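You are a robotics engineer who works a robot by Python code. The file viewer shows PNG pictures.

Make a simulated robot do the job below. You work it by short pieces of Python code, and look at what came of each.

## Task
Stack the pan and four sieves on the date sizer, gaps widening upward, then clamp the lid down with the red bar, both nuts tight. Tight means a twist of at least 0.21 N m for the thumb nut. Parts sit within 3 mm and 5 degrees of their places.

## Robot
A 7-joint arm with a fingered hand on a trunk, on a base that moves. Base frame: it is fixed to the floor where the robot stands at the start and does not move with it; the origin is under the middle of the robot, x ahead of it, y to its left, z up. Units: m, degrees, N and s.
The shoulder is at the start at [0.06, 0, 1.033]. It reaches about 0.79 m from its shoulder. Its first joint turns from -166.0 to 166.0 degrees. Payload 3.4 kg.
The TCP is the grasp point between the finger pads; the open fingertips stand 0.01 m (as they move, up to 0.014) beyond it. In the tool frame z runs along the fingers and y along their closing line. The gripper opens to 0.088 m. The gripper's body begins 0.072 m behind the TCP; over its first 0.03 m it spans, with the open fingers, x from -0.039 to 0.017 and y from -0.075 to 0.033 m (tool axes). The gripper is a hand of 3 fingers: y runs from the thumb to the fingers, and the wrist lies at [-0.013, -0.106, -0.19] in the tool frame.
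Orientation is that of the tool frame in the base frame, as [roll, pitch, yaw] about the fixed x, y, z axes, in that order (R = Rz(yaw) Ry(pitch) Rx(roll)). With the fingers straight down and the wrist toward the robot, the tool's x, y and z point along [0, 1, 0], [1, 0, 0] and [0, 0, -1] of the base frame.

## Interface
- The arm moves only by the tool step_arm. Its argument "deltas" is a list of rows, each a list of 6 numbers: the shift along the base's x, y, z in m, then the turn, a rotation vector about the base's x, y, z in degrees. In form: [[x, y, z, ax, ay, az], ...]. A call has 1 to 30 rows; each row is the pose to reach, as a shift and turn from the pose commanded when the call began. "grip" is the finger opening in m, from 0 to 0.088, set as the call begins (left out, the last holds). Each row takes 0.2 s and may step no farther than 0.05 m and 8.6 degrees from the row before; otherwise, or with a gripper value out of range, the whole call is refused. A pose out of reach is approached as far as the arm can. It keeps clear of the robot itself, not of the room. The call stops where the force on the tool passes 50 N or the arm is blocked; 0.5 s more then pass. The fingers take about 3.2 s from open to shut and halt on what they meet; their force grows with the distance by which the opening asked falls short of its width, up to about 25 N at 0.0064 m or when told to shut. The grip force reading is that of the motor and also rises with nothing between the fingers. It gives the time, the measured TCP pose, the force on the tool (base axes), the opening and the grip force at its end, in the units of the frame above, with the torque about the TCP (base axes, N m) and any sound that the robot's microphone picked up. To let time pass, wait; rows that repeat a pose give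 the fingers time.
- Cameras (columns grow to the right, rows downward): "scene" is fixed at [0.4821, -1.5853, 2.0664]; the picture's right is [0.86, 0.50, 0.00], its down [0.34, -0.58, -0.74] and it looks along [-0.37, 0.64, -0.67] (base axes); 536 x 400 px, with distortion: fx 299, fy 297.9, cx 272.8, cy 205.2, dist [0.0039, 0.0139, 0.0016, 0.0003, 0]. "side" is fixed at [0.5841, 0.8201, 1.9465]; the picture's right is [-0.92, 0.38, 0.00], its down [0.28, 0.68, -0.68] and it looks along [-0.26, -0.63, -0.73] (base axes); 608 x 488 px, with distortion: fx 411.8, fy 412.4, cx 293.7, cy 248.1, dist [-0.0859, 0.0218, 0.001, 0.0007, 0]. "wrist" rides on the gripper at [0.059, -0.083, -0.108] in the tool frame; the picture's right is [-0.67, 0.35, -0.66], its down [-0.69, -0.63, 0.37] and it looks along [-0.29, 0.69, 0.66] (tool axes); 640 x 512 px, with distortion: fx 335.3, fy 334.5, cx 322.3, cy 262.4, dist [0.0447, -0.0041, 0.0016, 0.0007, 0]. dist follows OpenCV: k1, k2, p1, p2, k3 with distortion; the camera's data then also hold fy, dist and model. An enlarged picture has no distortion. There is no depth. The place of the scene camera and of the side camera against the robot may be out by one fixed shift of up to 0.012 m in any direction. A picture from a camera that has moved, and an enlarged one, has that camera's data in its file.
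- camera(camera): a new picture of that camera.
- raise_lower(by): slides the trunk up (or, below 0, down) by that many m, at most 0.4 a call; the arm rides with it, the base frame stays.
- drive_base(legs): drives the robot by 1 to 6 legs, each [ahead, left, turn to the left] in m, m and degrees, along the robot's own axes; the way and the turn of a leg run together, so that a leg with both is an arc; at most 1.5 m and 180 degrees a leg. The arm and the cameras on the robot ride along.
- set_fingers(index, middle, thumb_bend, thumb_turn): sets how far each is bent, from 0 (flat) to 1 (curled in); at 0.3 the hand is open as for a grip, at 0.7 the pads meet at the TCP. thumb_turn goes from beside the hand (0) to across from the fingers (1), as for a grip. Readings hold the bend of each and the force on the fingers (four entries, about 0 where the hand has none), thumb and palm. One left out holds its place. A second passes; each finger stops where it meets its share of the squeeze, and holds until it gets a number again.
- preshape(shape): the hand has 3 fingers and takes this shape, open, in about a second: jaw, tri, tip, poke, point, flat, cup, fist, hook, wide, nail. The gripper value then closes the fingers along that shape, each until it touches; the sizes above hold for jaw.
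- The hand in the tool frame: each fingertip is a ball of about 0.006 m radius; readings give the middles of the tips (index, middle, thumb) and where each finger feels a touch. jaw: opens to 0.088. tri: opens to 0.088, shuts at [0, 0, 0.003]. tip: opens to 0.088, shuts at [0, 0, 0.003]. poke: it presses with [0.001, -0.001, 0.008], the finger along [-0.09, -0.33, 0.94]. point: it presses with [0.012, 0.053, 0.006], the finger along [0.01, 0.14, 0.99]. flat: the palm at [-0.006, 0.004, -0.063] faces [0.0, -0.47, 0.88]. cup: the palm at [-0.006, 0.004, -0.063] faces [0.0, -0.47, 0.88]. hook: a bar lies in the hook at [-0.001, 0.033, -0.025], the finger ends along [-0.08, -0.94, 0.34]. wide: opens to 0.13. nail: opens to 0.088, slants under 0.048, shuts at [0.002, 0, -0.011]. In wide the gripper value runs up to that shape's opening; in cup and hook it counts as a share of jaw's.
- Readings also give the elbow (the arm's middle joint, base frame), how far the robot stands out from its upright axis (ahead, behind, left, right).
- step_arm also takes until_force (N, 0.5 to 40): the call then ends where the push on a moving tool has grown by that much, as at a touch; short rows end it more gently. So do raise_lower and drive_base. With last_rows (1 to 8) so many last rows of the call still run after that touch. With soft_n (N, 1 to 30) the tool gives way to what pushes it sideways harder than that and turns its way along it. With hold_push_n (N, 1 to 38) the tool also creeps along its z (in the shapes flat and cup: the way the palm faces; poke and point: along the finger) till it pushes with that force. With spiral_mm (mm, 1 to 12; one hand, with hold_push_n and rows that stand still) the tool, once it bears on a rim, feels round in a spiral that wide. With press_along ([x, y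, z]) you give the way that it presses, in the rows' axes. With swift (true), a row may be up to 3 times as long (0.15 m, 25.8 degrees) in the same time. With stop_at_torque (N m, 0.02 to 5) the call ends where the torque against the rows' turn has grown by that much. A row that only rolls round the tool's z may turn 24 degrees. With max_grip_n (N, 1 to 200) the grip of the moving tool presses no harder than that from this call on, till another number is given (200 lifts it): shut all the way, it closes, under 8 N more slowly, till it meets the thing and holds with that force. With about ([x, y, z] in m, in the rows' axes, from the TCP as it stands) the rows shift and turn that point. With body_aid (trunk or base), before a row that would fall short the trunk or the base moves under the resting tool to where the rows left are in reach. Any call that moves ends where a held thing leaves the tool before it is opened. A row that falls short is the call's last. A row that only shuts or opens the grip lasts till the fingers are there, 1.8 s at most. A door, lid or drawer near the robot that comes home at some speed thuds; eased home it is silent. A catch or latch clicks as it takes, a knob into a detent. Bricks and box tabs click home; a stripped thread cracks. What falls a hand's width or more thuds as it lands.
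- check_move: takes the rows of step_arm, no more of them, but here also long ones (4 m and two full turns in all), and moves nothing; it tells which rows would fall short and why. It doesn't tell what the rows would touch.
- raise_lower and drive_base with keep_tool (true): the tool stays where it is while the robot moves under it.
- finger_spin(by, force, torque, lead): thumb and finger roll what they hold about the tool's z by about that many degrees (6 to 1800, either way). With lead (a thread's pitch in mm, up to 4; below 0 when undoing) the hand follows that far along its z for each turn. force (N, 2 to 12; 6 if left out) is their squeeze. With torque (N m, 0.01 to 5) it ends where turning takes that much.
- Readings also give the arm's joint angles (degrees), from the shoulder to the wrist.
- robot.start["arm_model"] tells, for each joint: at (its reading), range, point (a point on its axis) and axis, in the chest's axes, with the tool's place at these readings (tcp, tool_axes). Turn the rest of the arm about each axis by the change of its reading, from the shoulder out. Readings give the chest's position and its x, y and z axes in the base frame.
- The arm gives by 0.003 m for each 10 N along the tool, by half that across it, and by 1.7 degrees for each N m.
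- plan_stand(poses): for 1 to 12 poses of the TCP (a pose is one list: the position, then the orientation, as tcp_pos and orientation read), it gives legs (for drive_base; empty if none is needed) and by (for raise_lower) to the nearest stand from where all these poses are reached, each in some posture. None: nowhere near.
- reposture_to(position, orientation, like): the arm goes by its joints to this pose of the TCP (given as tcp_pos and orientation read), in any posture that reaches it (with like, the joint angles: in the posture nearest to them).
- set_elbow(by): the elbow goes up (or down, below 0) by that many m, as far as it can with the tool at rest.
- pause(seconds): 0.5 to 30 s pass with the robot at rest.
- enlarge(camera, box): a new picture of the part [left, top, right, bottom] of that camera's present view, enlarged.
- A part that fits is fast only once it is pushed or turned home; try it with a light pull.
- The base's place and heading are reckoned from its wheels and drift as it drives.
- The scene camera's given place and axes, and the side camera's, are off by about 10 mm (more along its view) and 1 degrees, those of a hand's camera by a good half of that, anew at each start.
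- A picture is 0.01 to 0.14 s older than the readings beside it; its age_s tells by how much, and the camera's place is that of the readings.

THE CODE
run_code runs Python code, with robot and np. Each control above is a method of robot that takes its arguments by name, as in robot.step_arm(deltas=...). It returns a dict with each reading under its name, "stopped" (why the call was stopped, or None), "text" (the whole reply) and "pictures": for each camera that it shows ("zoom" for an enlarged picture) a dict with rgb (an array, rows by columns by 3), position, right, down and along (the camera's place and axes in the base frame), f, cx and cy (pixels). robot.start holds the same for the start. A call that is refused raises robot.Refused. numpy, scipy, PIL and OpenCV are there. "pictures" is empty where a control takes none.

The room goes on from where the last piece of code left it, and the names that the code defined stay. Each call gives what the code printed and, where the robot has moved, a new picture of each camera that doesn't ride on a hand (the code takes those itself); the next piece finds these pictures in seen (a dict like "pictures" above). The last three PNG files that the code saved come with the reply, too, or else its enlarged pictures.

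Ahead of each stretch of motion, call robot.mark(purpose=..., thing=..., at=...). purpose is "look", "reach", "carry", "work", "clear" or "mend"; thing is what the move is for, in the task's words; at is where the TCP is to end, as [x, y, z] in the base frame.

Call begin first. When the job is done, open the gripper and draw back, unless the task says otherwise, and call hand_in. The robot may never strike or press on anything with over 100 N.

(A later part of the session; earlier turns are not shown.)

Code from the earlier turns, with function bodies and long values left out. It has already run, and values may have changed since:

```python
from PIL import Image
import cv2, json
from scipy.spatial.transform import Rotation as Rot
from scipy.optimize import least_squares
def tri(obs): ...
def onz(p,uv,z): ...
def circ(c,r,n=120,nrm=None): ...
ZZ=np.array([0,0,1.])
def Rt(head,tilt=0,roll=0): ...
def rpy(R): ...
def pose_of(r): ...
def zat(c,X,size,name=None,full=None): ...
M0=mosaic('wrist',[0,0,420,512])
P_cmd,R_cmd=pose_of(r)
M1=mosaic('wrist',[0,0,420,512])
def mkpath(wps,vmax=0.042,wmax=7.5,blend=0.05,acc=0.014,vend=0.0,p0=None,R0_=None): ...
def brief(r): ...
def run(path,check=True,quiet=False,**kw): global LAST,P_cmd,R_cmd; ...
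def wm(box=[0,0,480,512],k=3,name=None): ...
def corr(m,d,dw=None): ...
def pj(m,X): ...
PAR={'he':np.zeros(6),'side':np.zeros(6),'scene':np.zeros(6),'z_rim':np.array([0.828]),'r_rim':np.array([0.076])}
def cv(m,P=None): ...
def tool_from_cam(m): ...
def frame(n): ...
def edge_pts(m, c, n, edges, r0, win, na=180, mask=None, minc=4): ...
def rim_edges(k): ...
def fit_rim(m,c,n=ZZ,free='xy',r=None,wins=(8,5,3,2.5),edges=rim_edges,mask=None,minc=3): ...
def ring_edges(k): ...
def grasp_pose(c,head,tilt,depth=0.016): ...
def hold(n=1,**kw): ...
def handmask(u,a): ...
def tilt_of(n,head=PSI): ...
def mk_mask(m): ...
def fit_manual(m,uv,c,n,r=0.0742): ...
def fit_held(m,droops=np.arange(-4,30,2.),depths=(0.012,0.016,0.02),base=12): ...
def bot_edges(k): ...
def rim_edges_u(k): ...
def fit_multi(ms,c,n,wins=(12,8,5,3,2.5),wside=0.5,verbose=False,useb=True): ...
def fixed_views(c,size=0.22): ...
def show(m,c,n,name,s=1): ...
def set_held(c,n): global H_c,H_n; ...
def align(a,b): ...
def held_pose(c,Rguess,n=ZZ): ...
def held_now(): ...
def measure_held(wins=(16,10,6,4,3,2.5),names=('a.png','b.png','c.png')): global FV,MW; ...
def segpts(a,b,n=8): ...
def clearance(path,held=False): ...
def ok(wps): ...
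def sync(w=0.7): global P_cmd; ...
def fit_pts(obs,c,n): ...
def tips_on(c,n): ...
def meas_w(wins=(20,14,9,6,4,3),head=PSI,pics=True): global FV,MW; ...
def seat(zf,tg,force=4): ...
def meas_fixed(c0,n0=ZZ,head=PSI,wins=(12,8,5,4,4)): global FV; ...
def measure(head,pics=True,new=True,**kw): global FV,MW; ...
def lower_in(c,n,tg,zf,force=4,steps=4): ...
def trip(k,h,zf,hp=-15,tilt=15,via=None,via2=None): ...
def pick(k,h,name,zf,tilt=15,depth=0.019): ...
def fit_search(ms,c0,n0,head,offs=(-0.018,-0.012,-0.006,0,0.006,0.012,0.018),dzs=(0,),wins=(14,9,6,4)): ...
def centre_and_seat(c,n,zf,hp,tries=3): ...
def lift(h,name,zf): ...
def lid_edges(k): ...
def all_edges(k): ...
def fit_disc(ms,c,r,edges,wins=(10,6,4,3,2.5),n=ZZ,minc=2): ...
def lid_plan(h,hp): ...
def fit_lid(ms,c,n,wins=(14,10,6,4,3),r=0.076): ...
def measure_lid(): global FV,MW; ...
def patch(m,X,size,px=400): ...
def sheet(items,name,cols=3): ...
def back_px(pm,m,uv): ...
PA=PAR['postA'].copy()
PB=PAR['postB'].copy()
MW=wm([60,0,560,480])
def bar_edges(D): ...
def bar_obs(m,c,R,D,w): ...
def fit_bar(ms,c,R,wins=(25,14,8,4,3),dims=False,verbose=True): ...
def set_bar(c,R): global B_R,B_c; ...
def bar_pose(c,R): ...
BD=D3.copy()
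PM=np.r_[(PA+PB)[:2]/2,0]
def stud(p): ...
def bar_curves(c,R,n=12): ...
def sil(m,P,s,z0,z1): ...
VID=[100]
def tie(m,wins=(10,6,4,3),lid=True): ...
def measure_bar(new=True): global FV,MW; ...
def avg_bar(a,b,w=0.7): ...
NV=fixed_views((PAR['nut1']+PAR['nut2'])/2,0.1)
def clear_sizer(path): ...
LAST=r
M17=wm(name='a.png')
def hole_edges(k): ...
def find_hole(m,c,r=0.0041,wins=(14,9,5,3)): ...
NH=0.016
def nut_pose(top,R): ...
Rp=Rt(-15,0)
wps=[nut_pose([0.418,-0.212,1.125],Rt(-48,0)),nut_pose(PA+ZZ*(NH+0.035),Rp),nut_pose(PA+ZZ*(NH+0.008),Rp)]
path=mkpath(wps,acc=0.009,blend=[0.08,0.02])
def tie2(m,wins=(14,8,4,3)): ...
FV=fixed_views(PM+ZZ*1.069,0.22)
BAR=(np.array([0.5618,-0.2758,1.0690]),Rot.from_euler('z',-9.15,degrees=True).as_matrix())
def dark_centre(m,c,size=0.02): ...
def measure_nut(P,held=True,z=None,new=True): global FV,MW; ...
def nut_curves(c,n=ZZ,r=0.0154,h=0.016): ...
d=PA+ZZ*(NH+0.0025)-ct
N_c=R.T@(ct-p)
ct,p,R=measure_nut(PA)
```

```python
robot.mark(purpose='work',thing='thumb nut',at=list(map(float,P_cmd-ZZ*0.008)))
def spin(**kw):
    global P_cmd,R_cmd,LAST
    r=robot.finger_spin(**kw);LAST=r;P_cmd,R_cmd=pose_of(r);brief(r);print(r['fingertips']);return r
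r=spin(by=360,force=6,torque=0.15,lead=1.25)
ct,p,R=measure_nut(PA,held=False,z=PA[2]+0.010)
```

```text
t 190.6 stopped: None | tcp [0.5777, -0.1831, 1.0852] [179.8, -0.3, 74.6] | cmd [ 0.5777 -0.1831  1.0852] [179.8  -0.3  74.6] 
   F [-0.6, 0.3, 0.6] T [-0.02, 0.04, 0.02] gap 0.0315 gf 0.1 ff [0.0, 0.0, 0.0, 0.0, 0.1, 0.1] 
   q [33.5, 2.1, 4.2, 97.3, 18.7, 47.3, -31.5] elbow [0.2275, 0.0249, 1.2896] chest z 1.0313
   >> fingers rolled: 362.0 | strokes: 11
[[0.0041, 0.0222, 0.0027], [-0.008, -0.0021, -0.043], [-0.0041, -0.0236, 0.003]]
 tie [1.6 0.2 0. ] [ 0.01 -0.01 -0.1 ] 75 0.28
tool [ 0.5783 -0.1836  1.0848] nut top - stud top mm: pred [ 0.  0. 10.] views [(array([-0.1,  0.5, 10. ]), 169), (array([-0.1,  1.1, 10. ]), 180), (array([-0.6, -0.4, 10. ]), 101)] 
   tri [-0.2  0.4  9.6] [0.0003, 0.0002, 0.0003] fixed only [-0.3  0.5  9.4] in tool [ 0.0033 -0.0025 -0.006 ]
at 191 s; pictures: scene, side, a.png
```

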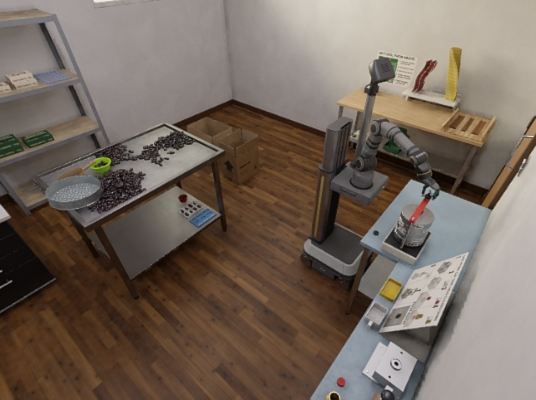

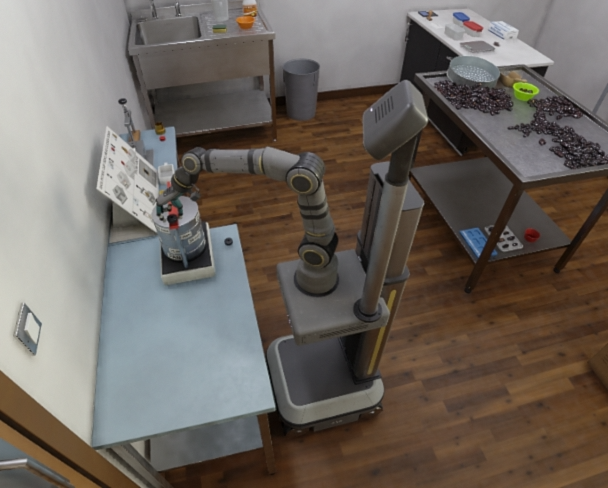

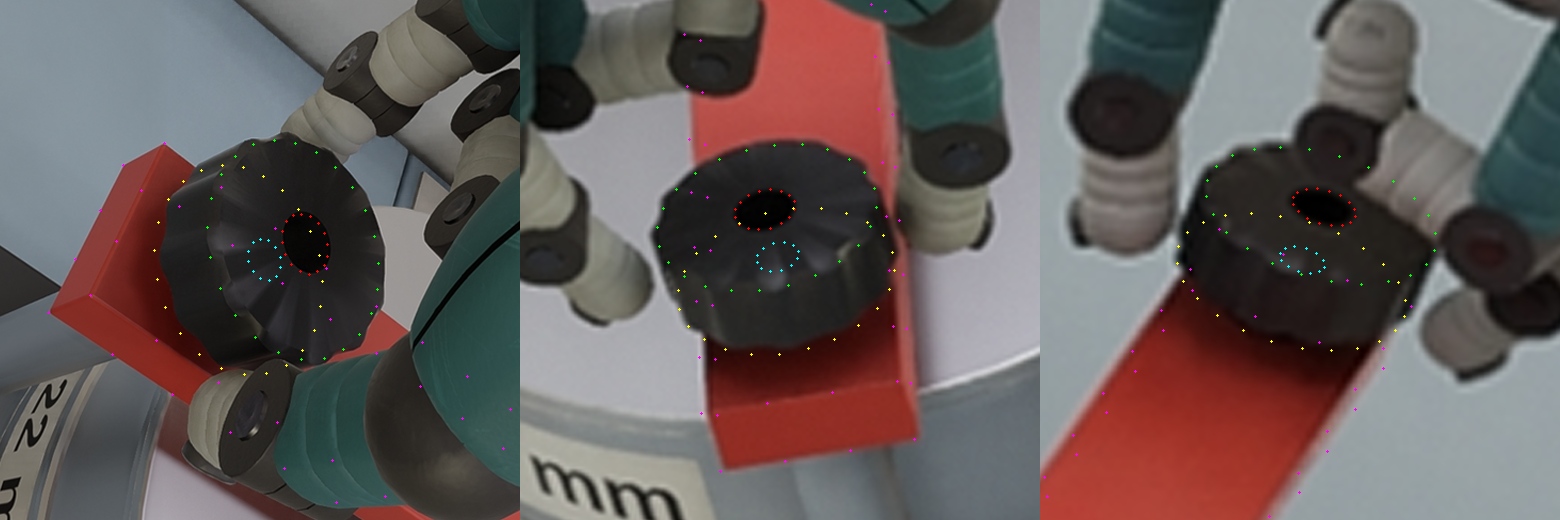

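```python
r=spin(by=1800,force=6,torque=0.12,lead=1.3)
ct,p,R=measure_nut(PA,held=False,z=PA[2]+0.006)
```

```text
t 253.1 stopped: the twist at the wrist rose to the torque asked for | tcp [0.5762, -0.1849, 1.0814] [179.7, -0.3, 38.6] | cmd [ 0.5762 -0.1849  1.0814] [179.7  -0.3  38.6] 
   F [-0.6, -0.2, 0.5] T [0.0, 0.01, -0.02] gap 0.0349 gf 0.0 ff [0.1, 0.1, 0.0, 0.0, 0.8, 0.0] 
   q [27.1, 0.4, 7.9, 100.0, -18.9, 46.2, 32.4] elbow [0.2253, 0.0324, 1.2922] chest z 1.0313
   >> mean force: [-0.66, -0.67, -0.05] | touch: [-, -, [0.001, -0.0203, 0.0018]] | fingers rolled: 863.0 | strokes: 25 | stopped: the twist at the wrist rose to the torque asked for
[[-0.0004, 0.0228, 0.0031], [-0.0068, -0.0044, -0.0411], [-0.0016, -0.0247, 0.0021]]
 tie [ 0.9 -1.7 -1.1] [ 0.   -0.02 -0.01] 28 0.3
tool [ 0.5773 -0.1865  1.0801] nut top - stud top mm: pred [0. 0. 6.] views [(array([0.4, 0.3, 6. ]), 175), (array([-0.2,  0.5,  6. ]), 180), (array([-4.8, -9.1,  6. ]), 112)] 
   tri [-1.4 -3.4  2.2] [0.002, 0.0012, 0.0032] fixed only [-2.4 -3.7  2.2] in tool [ 0.0005 -0.0032 -0.0034]
at 253 s; pictures: scene, side, a.png
```

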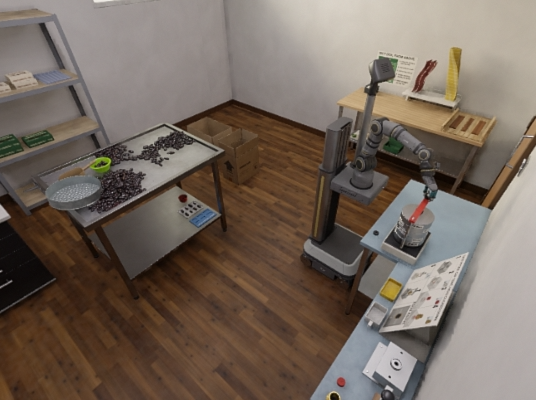

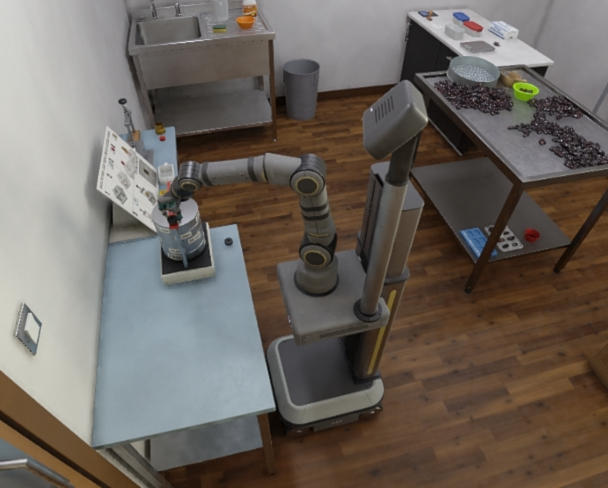

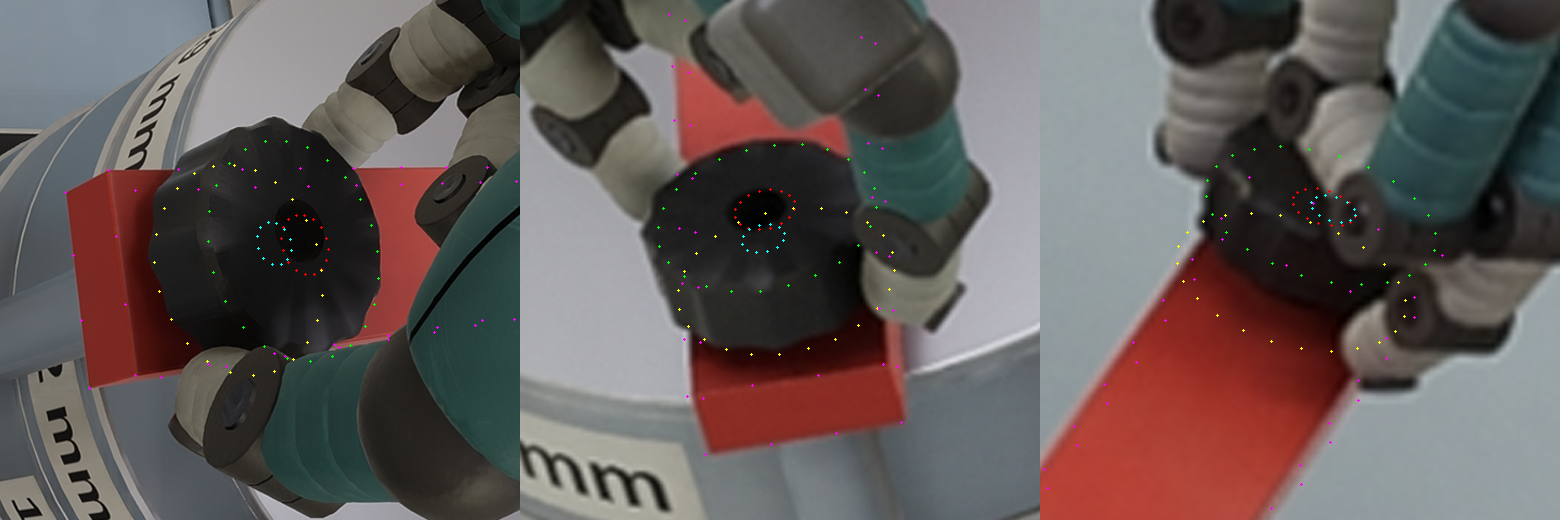

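```python
ms=NV+[M0,M1,M17]
ob=[(cv(m),pj(cv(m),find_hole(m,dark_centre(m,PAR['nut2']) if m['cam']!='wrist' else PAR['nut2'],r=0.0042,wins=(6,4,3) if m['cam']=='wrist' else (3,2.5,2))[0])[0]) for m in ms]
print(tri(ob),tri(ob[:2]),tri([ob[0],ob[1],ob[4]]))
print('nut A top over bar',PA[2]+0.006-BAR[0][2])
z1=zat('wrist',np.r_[PA[:2],1.075],0.04);z2=zat('side',np.r_[PA[:2],1.075],0.04);z2['cam']='side';z3=zat('scene',PAR['nut2'],0.04);z3['cam']='scene'
gam=lambda im:(255*(np.asarray(im)/255.)**0.5).astype(np.uint8)
Image.fromarray(np.hstack([gam(z1['rgb']),gam(patch(z2,np.r_[PA[:2],1.075],0.05,512)['rgb']),gam(patch(z3,PAR['nut2']-ZZ*0.01,0.05,512)['rgb'])])).save('a.png')
print(ok([(P_cmd,Rt(h,0)) for h in (-70,-90,-110,-130)]))
```

```text
(array([ 0.4011, -0.2828,  0.8176]), [0.0005, 0.0005, 0.0003, 0.0003, 0.0011]) (array([ 0.4015, -0.2825,  0.8172]), [0.0001, 0.0001]) (array([ 0.401 , -0.2826,  0.8175]), [0.0004, 0.0006, 0.001])
nut A top over bar 0.018266950946394855
every row is in reach
at 253 s; pictures: scene, side, a.png
```

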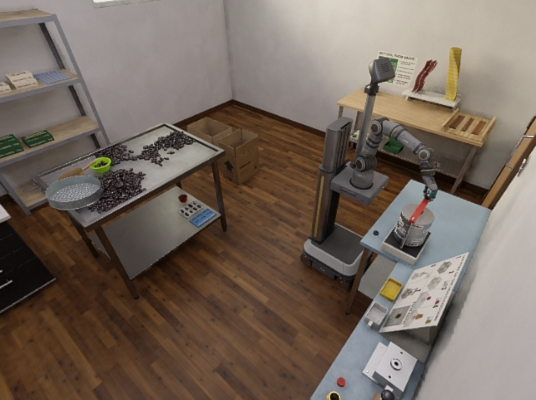

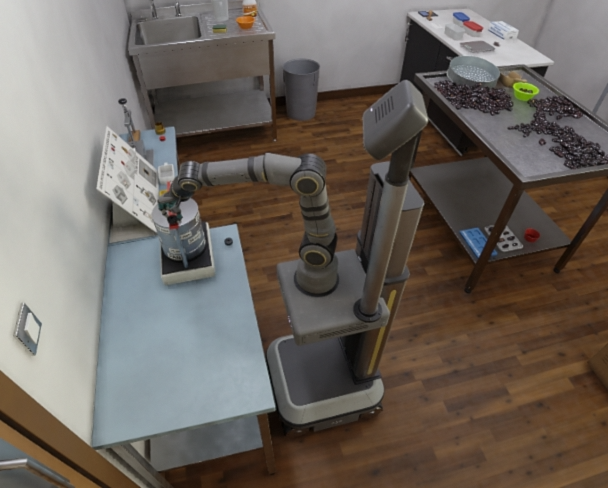

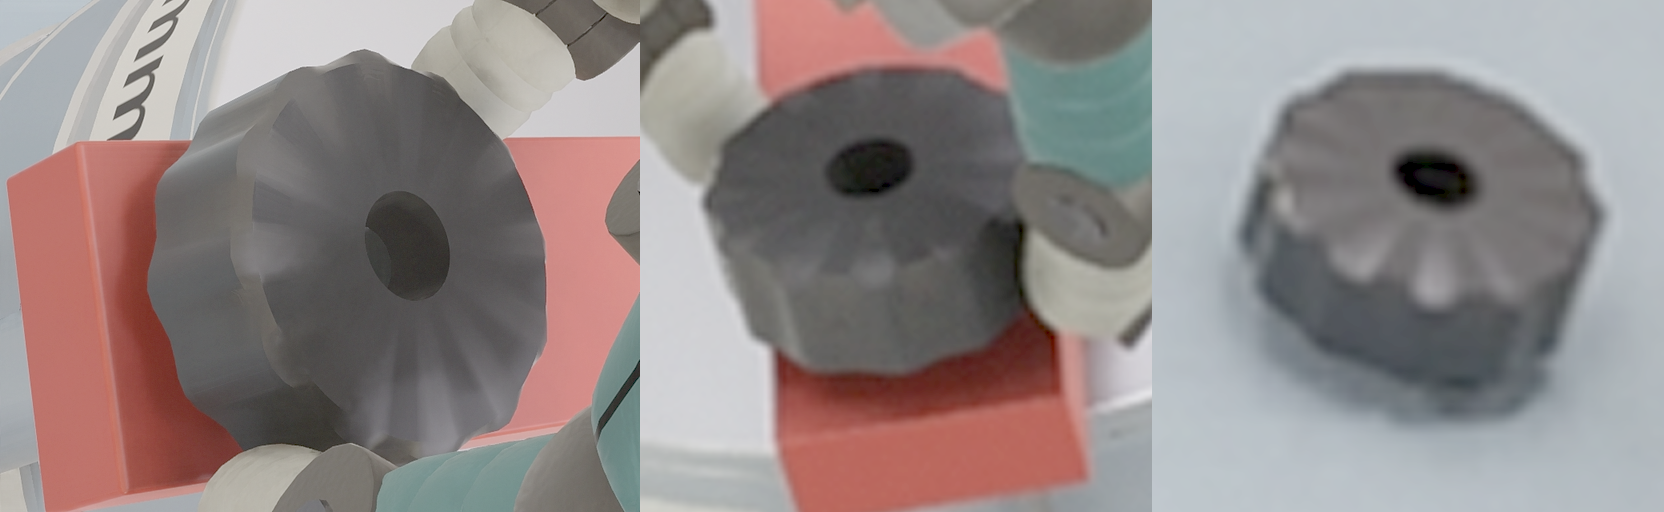

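```python
hcur=rpy(R_cmd)[2]-90
r=run([(P_cmd+np.array([0.0005,0.0038,0.0008]),Rt(hcur,0))],check=False,quiet=True)
r=hold(1,grip=0.0,max_grip_n=200);print(r['fingertips'])
ZN0=zat('wrist',np.r_[PA[:2],1.08],0.045)
def twist(deg,step=3,tq=0.3):
    h=rpy(R_cmd)[2]-90
    r=run([(P_cmd.copy(),Rot.from_euler('z',-a,degrees=True).as_matrix()@R_cmd) for a in np.arange(step,deg+0.1,step)],stop_at_torque=tq)
    print('turned',round(h-(r['orientation'][2]-90),1),r['fingertips']);return r
r=twist(30,step=2.5,tq=0.30)
ZN1=zat('wrist',np.r_[PA[:2],1.08],0.045)
Image.fromarray(np.hstack([gam(ZN0['rgb']),gam(ZN1['rgb'])])).save('a.png')
```

```text
t 255.6 stopped: None | tcp [0.5768, -0.1816, 1.0809] [-179.7, 0.0, 38.7] | cmd [ 0.5767 -0.1811  1.0822] [180.    0.   38.6] 
   F [-0.5, 0.7, -0.2] T [0.0, 0.02, 0.02] gap 0.023 gf 24.7 ff [22.3, 0.0, 0.1, 0.1, 23.3, 0.0] 
   q [26.7, 0.6, 8.2, 99.5, -19.3, 47.4, 32.9] elbow [0.2237, 0.0352, 1.2947] chest z 1.0313
   >> mean force: [-0.29, 0.21, -0.03] | touch: [[-0.0004, 0.0137, 0.0031], -, [0.0003, -0.0169, 0.0019]] | joints allow a turn about the tool's z of: [90.0, -130.0]
[[0.0, 0.016, 0.0031], [-0.0073, -0.0033, -0.044], [0.0, -0.0211, 0.0021]]
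t 259.7 stopped: stopped in row 11: the torque grew by the amount asked; the commanded pose is now the measured one | tcp [0.5762, -0.1811, 1.0824] [-180.0, -0.3, 14.6] | cmd [ 0.5762 -0.1811  1.0824] [180.   -0.3  14.6] 
   F [-1.9, 1.3, -0.7] T [0.02, -0.01, 0.32] gap 0.0228 gf 25.0 ff [24.1, 0.0, 0.0, 0.1, 25.9, 0.0] 
   q [21.7, 5.4, 9.7, 94.1, -34.6, 61.5, 66.1] elbow [0.2463, 0.0287, 1.2908] chest z 1.0313
   >> touch: [[0.0026, 0.0132, 0.0032], -, [-0.0003, -0.0184, 0.0011]] | joints allow a turn about the tool's z of: [70.0, -150.0] | stopped in row 11: the torque grew by the amount asked; the commanded pose is now the measured one
turned 24.0 [[0.0028, 0.0169, 0.0018], [-0.007, -0.0017, -0.0491], [-0.0014, -0.0213, 0.0025]]
at 260 s; pictures: scene, side, a.png
```

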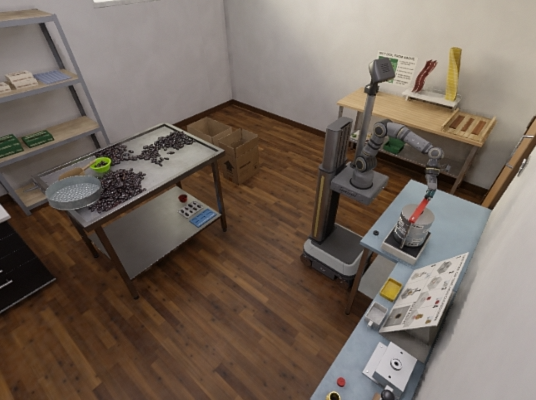

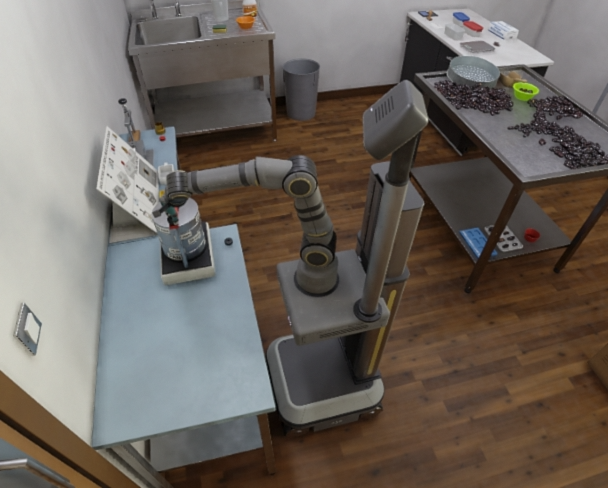

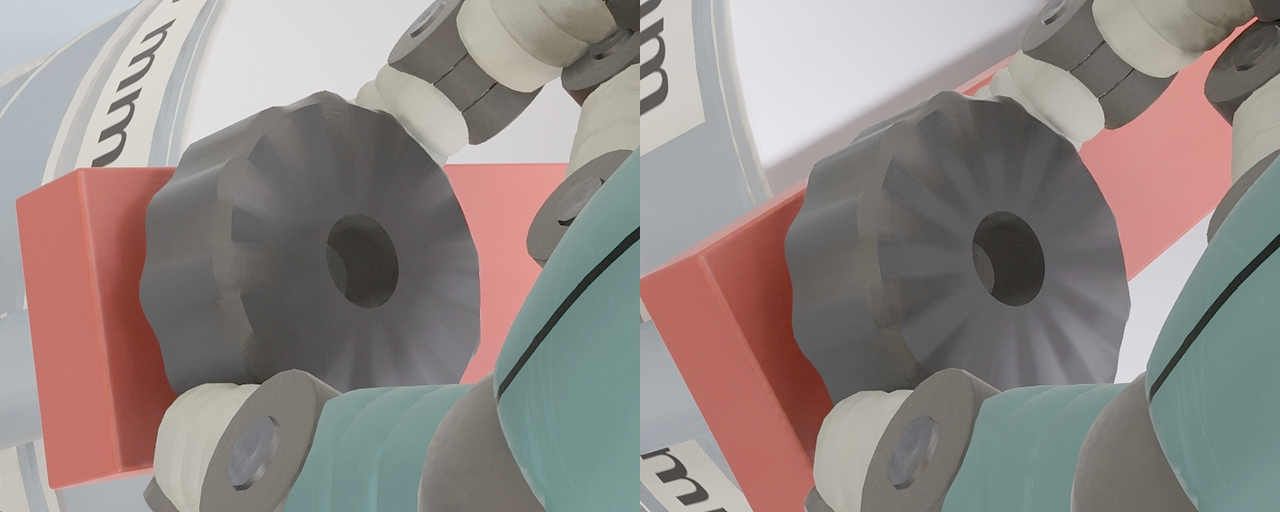

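```python
import inspect
Rn2=Rt(-80)
n2=np.array(PAR['nut2'])
pre=np.r_[n2[:2],0.8123+0.06]
wps=[(P_cmd+ZZ*0.05,R_cmd),(np.array([0.405,-0.235,1.115]),Rn2),(np.r_[n2[:2],0.99],Rn2),(pre,Rn2)]
path=mkpath(wps,blend=[0.03,0.06,0.05])
print(len(path),ok(wps))
print((clear_sizer(path)*1000).round())
print(np.array([p for p,R in path]).round(3))
FV2=fixed_views(n2,0.10)
sheet([(patch(m,n2,0.16,520),[circ(n2,0.0155,24)]) for m in FV2],'a.png')
```

```text
14 every row is in reach
[-16.   5.  24.  36.  64.  73.  71.  61.  60.  54.  41.  38.  38.  38.]
[[ 0.576 -0.181  1.09 ]
 [ 0.575 -0.181  1.111]
 [ 0.552 -0.189  1.13 ]
 [ 0.513 -0.201  1.126]
 [ 0.475 -0.213  1.122]
 [ 0.437 -0.226  1.115]
 [ 0.41  -0.243  1.09 ]
 [ 0.403 -0.259  1.054]
 [ 0.402 -0.272  1.016]
 [ 0.402 -0.281  0.976]
 [ 0.401 -0.283  0.935]
 [ 0.401 -0.283  0.901]
 [ 0.401 -0.283  0.88 ]
 [ 0.401 -0.283  0.872]]
at 260 s; pictures: scene, side, a.png
```

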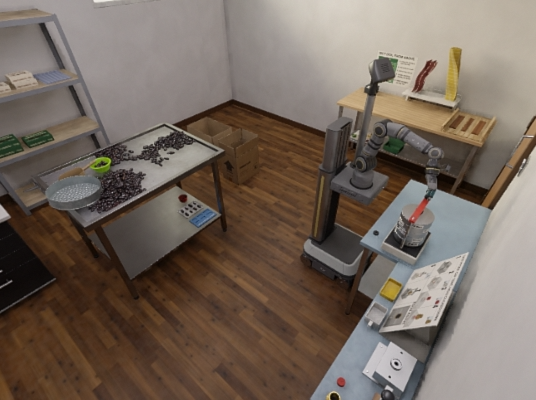

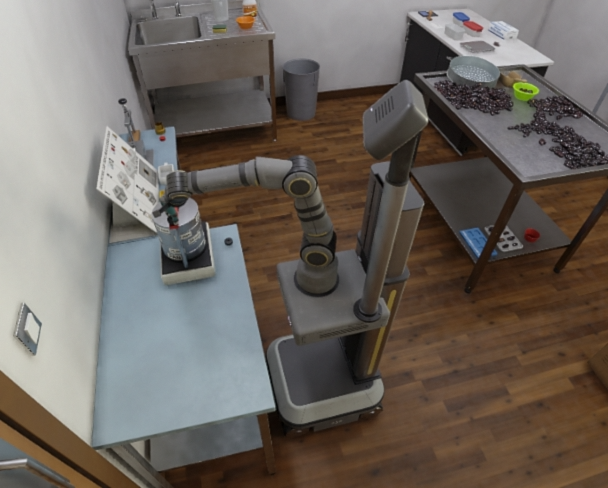

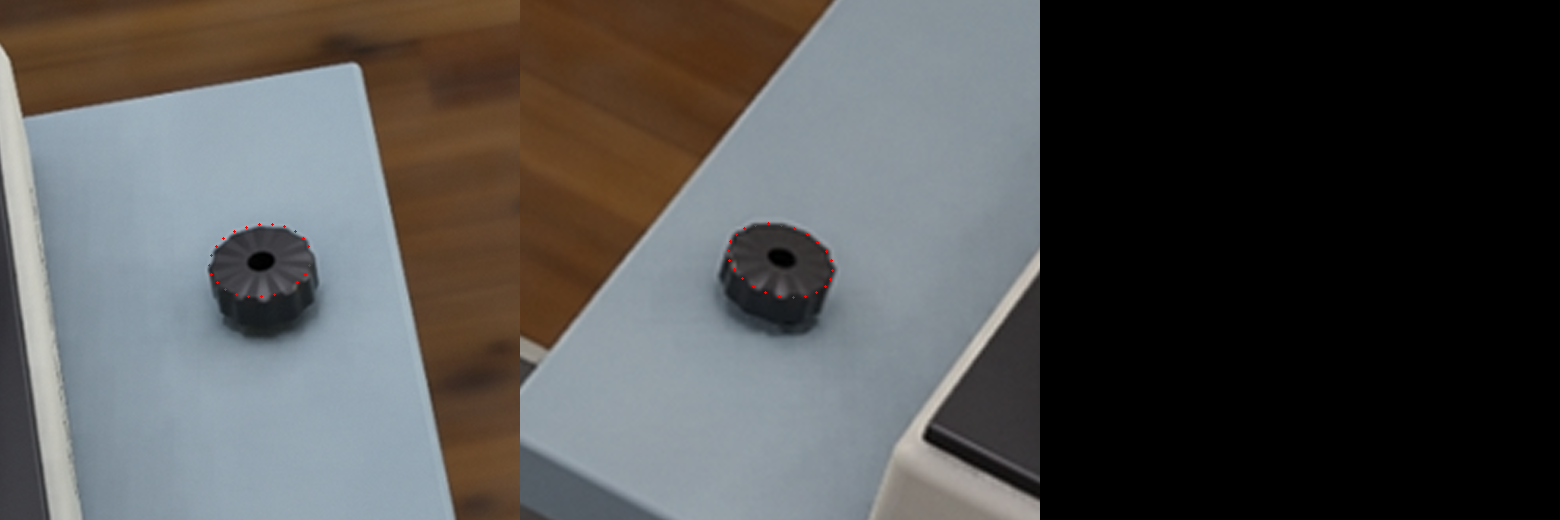

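```python
robot.mark(purpose='clear',thing='first thumb nut',at=(P_cmd+ZZ*0.05).tolist())
hold(1,grip=0.046)
robot.mark(purpose='reach',thing='second thumb nut',at=[float(n2[0]),float(n2[1]),0.8123])
r=run(path)
M=wm(); cn,k=find_hole(M,PAR['nut2']); off=P_cmd-tool_from_cam(M)[0]
print(cn,k,off)
FV2=fixed_views(PM,0.26)
sheet([(patch(M,cn,0.08,520),[circ(cn,0.0041,12),circ(cn,0.0155,24)])]+[(patch(m,PM,0.28,520),bar_curves(*BAR)[:1]) for m in FV2],'a.png')
```

```text
t 261.1 stopped: None | tcp [0.5777, -0.1829, 1.0809] [180.0, -0.3, 14.0] | cmd [ 0.5762 -0.1811  1.0824] [180.   -0.3  14.6] 
   F [0.7, -0.4, 1.0] T [0.03, 0.01, 0.03] gap 0.0461 gf 0.1 ff [0.0, 0.1, 0.0, 0.0, 0.1, 0.0] 
   q [21.6, 5.6, 9.7, 93.8, -34.9, 61.9, 66.7] elbow [0.2457, 0.0302, 1.2886] chest z 1.0313
   >> mean force: [-0.55, 0.04, 0.01] | joints allow a turn about the tool's z of: [70.0, -150.0]
t 264.4 stopped: None | tcp [0.4018, -0.2842, 0.8713] [-179.8, 0.1, 9.5] | cmd [ 0.4014 -0.2833  0.8723] [180.   0.  10.] 
   F [0.6, 0.4, 0.2] T [-0.01, -0.01, -0.02] gap 0.0461 gf 0.1 ff [0.0, 0.0, 0.1, 0.0, 0.1, 0.1] 
   q [33.2, 9.4, -10.7, 132.2, -70.4, 15.8, 93.5] elbow [0.2425, -0.004, 1.2828] chest z 1.0313
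   >> joints allow a turn about the tool's z of: [180.0, -10.0]
[ 0.4005 -0.2814  0.817 ] 93 [-0.0008 -0.0002  0.0003]
at 264 s; pictures: scene, side, a.png
```

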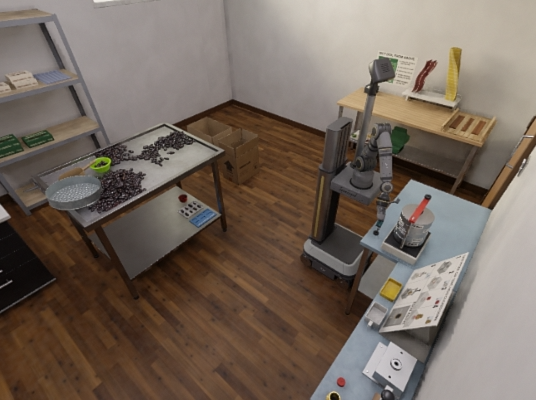

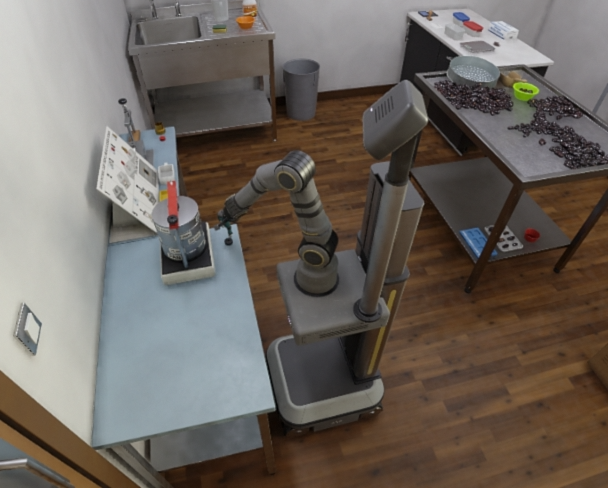

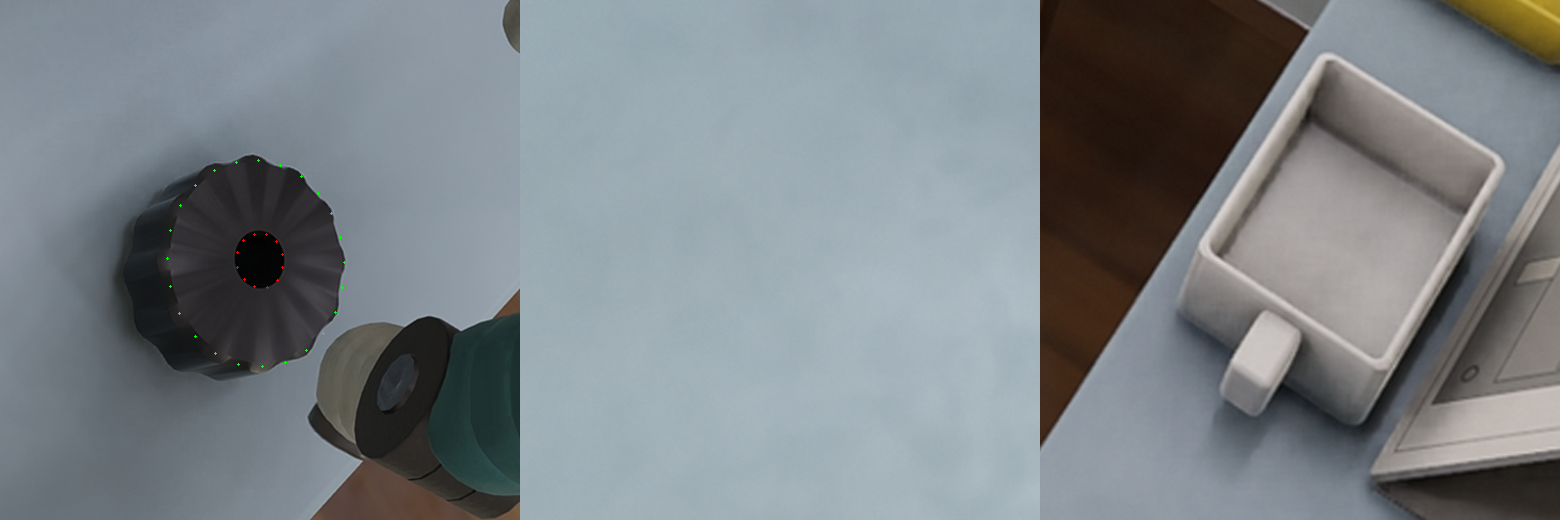

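```python
print(PM, BAR)
mid=(PA+PB)/2
FV2=fixed_views(mid-ZZ*0.02,0.24)
sheet([(patch(m,mid-ZZ*0.02,0.26,780),bar_curves(*BAR)[:1]) for m in FV2],'a.png')
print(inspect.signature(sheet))
FB=fixed_views(PB,0.05);FA=fixed_views(PA,0.05)
sheet([(patch(m,PB-ZZ*0.01,0.075,520),[circ(PB,0.003,12)]+bar_curves(*BAR)[:1]) for m in FB]+[(patch(m,PA-ZZ*0.01,0.075,520),[circ(PA,0.003,12)]+bar_curves(*BAR)[:1]) for m in FA],'b.png')
g=np.r_[(cn[:2]*2+n2[:2])/3,0.8123]+off*[1,1,.5]
print(g)
for h in (-15,-30,-45,-60):
    Rb=Rt(h)
    w=[(g,Rn2),(g+ZZ*0.15,Rn2),(np.array([0.42,-0.32,1.125]),Rt((h-80)/2)),nut_pose(PB+ZZ*(NH+0.035),Rb),nut_pose(PB+ZZ*(NH+0.008),Rb),nut_pose(PB+ZZ*0.006,Rt(h-70))]
    print(h,ok(w),(clear_sizer(mkpath(w[1:5],p0=g,R0_=Rn2))*1000).round())
```

```text
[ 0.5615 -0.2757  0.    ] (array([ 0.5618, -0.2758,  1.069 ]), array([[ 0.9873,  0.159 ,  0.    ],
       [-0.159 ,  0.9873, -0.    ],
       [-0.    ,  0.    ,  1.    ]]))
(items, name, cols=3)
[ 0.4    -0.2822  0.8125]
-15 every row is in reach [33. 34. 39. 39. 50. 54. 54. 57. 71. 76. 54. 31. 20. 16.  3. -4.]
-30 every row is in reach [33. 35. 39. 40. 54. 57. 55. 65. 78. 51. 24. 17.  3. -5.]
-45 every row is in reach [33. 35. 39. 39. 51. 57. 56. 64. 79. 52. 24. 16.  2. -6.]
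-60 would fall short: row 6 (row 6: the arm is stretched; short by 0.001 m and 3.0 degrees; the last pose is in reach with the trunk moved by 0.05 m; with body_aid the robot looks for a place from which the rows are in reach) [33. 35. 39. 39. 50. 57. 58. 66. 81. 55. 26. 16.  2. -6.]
at 264 s; pictures: scene, side, b.png
```

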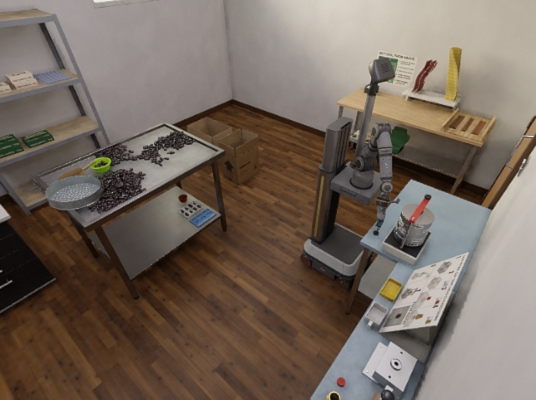

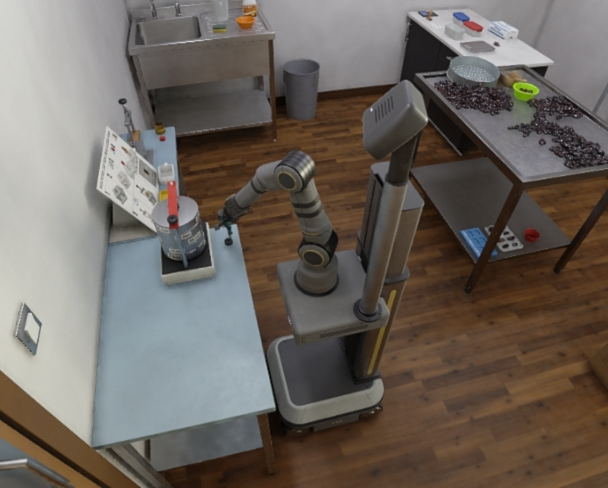

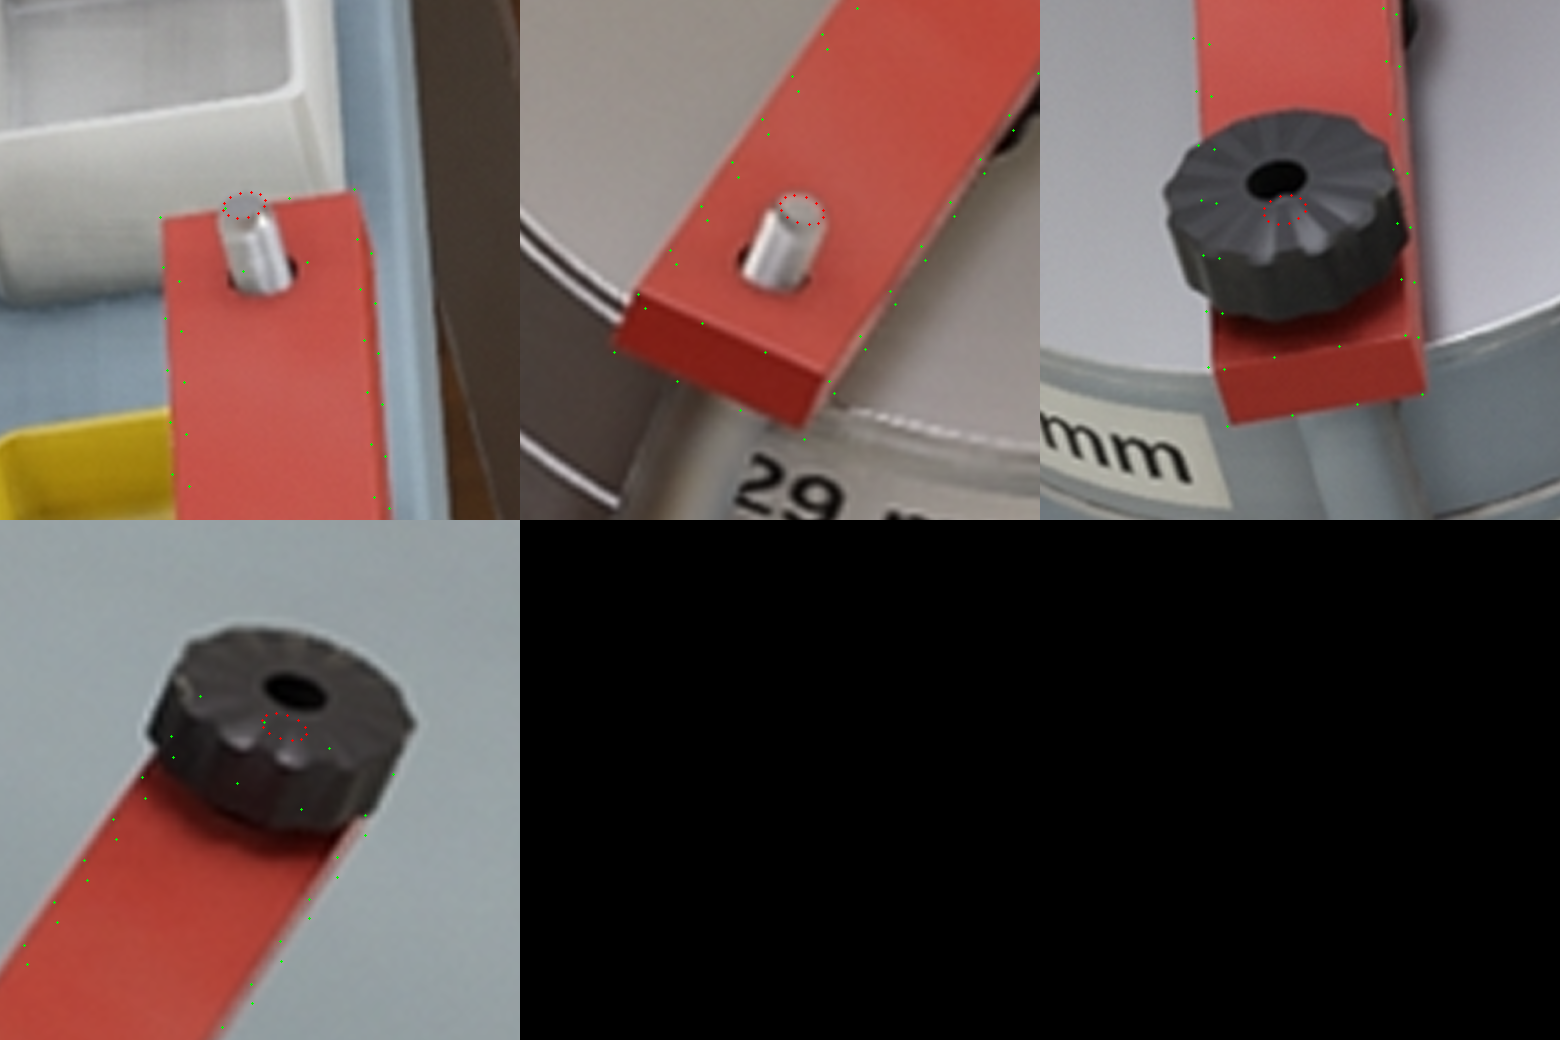

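```python
g=np.array([0.4004,-0.2821,0.8125])
robot.mark(purpose='reach',thing='second thumb nut',at=g.tolist())
r=run(mkpath([(g,Rn2)],vmax=0.025,acc=0.008))
r=hold(1,grip=0.0,max_grip_n=10)
print(r['fingertips'],r['touch'])
M=wm([60,60,540,512]);p,R=tool_from_cam(M)
c2,k=find_hole(M,dark_centre(M,cn),r=0.0042,wins=(9,5,3));print(c2,k,R.T@(c2-p))
FV2=fixed_views(cn,0.05)
sheet([(patch(m,c2-ZZ*0.005,0.075,520),nut_curves(c2)) for m in [M]+FV2],'a.png')
```

```text
t 266.2 stopped: None | tcp [0.4005, -0.2827, 0.8117] [-179.8, 0.2, 9.5] | cmd [ 0.4004 -0.2821  0.8125] [180.   0.  10.] 
   F [0.0, -0.2, 0.3] T [0.0, 0.02, 0.01] gap 0.0461 gf 0.1 ff [0.0, 0.0, 0.0, 0.0, 0.0, 0.1] 
   q [32.2, 21.2, -11.6, 132.4, -113.4, 14.5, 139.8] elbow [0.2848, -0.0351, 1.2621] chest z 1.0313
   >> joints allow a turn about the tool's z of: [180.0, 0.0]
t 267.8 stopped: None | tcp [0.4005, -0.2827, 0.8118] [-179.8, 0.2, 9.5] | cmd [ 0.4004 -0.2821  0.8125] [180.   0.  10.] 
   F [0.3, 0.2, -0.3] T [0.02, 0.01, 0.02] gap 0.025 gf 10.0 ff [9.3, 0.0, 0.0, 0.0, 9.4, 0.0] 
   q [32.2, 21.2, -11.6, 132.4, -113.3, 14.4, 139.8] elbow [0.2848, -0.0351, 1.2621] chest z 1.0313
   >> mean force: [0.06, -0.12, 0.14] | touch: [[0.0007, 0.0127, 0.0027], -, [-0.0011, -0.0177, 0.0023]] | joints allow a turn about the tool's z of: [180.0, 0.0]
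[[-0.0011, 0.0175, 0.0034], [-0.007, -0.003, -0.0449], [0.0003, -0.022, 0.0024]] [[0.0007, 0.0127, 0.0027], None, [-0.0011, -0.0177, 0.0023]]
[ 0.4    -0.2821  0.817 ] 86 [-0.0012 -0.0016 -0.0049]
at 268 s; pictures: scene, side, a.png
```

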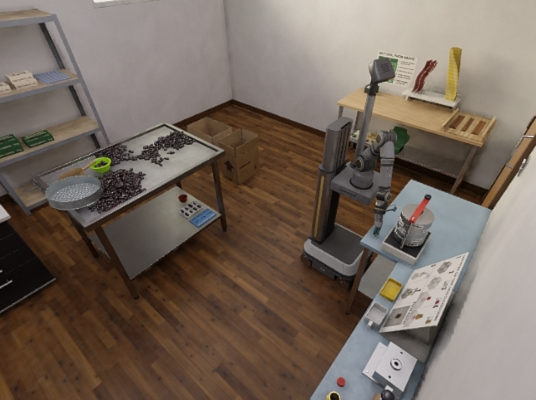

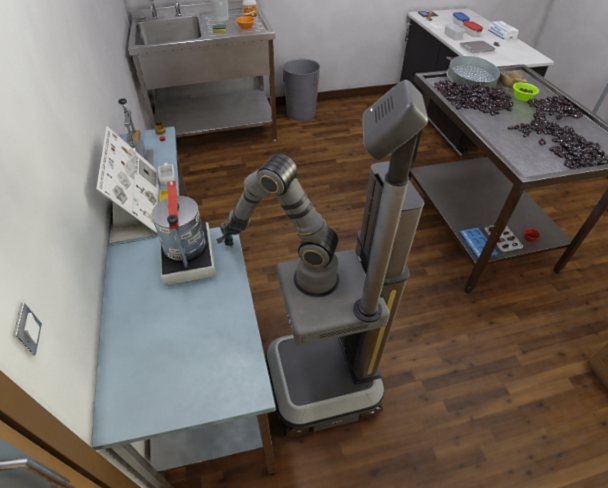

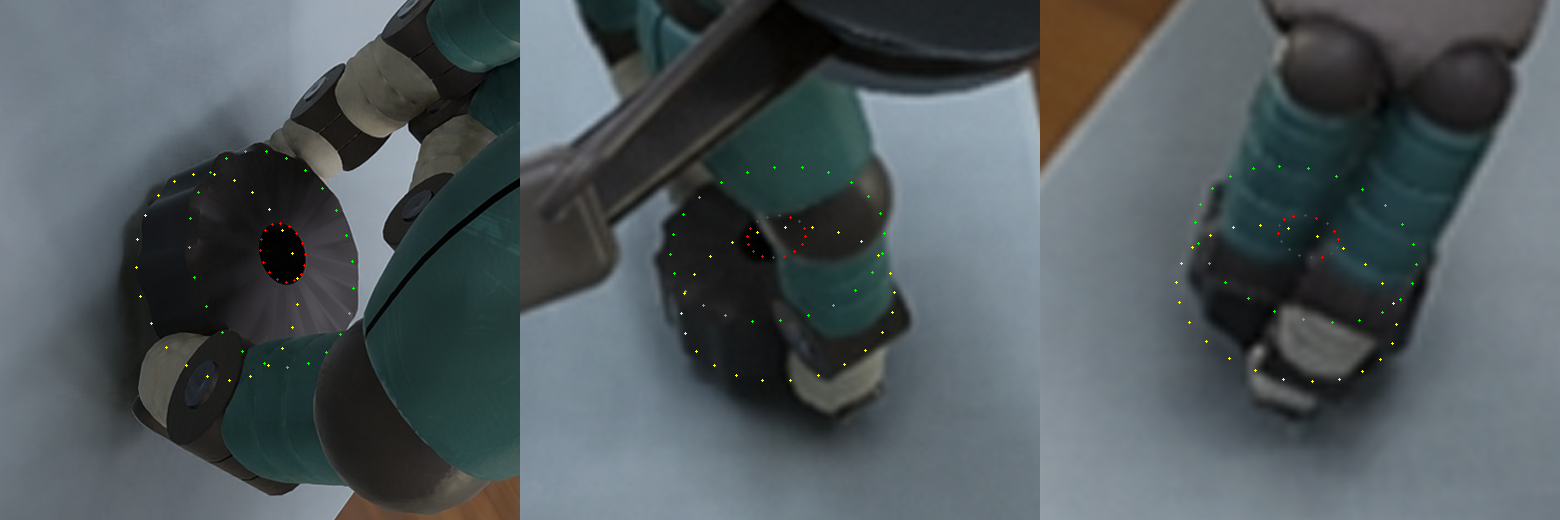

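```python
N_c=np.array([0.0005,-0.0025,-0.006])
Rb=Rt(-15)
w=[(g+ZZ*0.15,Rn2),(np.array([0.42,-0.32,1.13]),Rt(-50)),nut_pose(PB+ZZ*(NH+0.035),Rb),nut_pose(PB+ZZ*(NH+0.009),Rb)]
path=mkpath(w,blend=[0.06,0.06,0.02],acc=0.010)
print(len(path),(clear_sizer(path)*1000).round())
robot.mark(purpose='carry',thing='second thumb nut',at=nut_pose(PB+ZZ*0.0112,Rb)[0].tolist())
r=run(path)
print(r['fingertips'])
ct,p,R=measure_nut(PB)
```

```text
17 [32. 33. 37. 39. 43. 52. 56. 55. 69. 79. 61. 38. 23. 21. 16.  2. -3.]
t 271.7 stopped: None | tcp [0.5494, -0.3729, 1.0985] [-179.9, -0.2, 74.5] | cmd [ 0.5483 -0.3723  1.1005] [180.   0.  75.] 
   F [0.2, 0.5, 0.2] T [-0.01, 0.02, -0.01] gap 0.0249 gf 9.7 ff [9.0, 0.0, 0.1, 0.0, 9.0, 0.1] 
   q [40.9, 34.9, -16.7, 51.0, 37.5, 70.6, -50.9] elbow [0.3022, -0.0872, 1.226] chest z 1.0313
   >> touch: [[0.0007, 0.0131, 0.0028], -, [0.0, -0.0182, 0.0017]] | joints allow a turn about the tool's z of: [100.0, -20.0]
[[-0.0011, 0.0175, 0.0034], [-0.007, -0.0021, -0.0489], [-0.0004, -0.0212, 0.0031]]
 tie [ 1.   0.5 -1.2] [ 0.02 -0.01  0.02] 50 0.27
tool [ 0.5499 -0.3732  1.0988] nut top - stud top mm: pred [ 1.6 -0.9 23.3] views [(array([ 1.4, -1.6, 23.3]), 111), (array([ 1.3, -1.1, 23.3]), 138), (array([ 0.6, -1.3, 23.3]), 74)] 
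   tri [ 1.1 -1.4 23.3] [0.0003, 0.0003, 0.0004] fixed only [ 1.  -1.2 23.2] in tool [-0.0001 -0.0029 -0.0061]
at 272 s; pictures: scene, side, a.png
```

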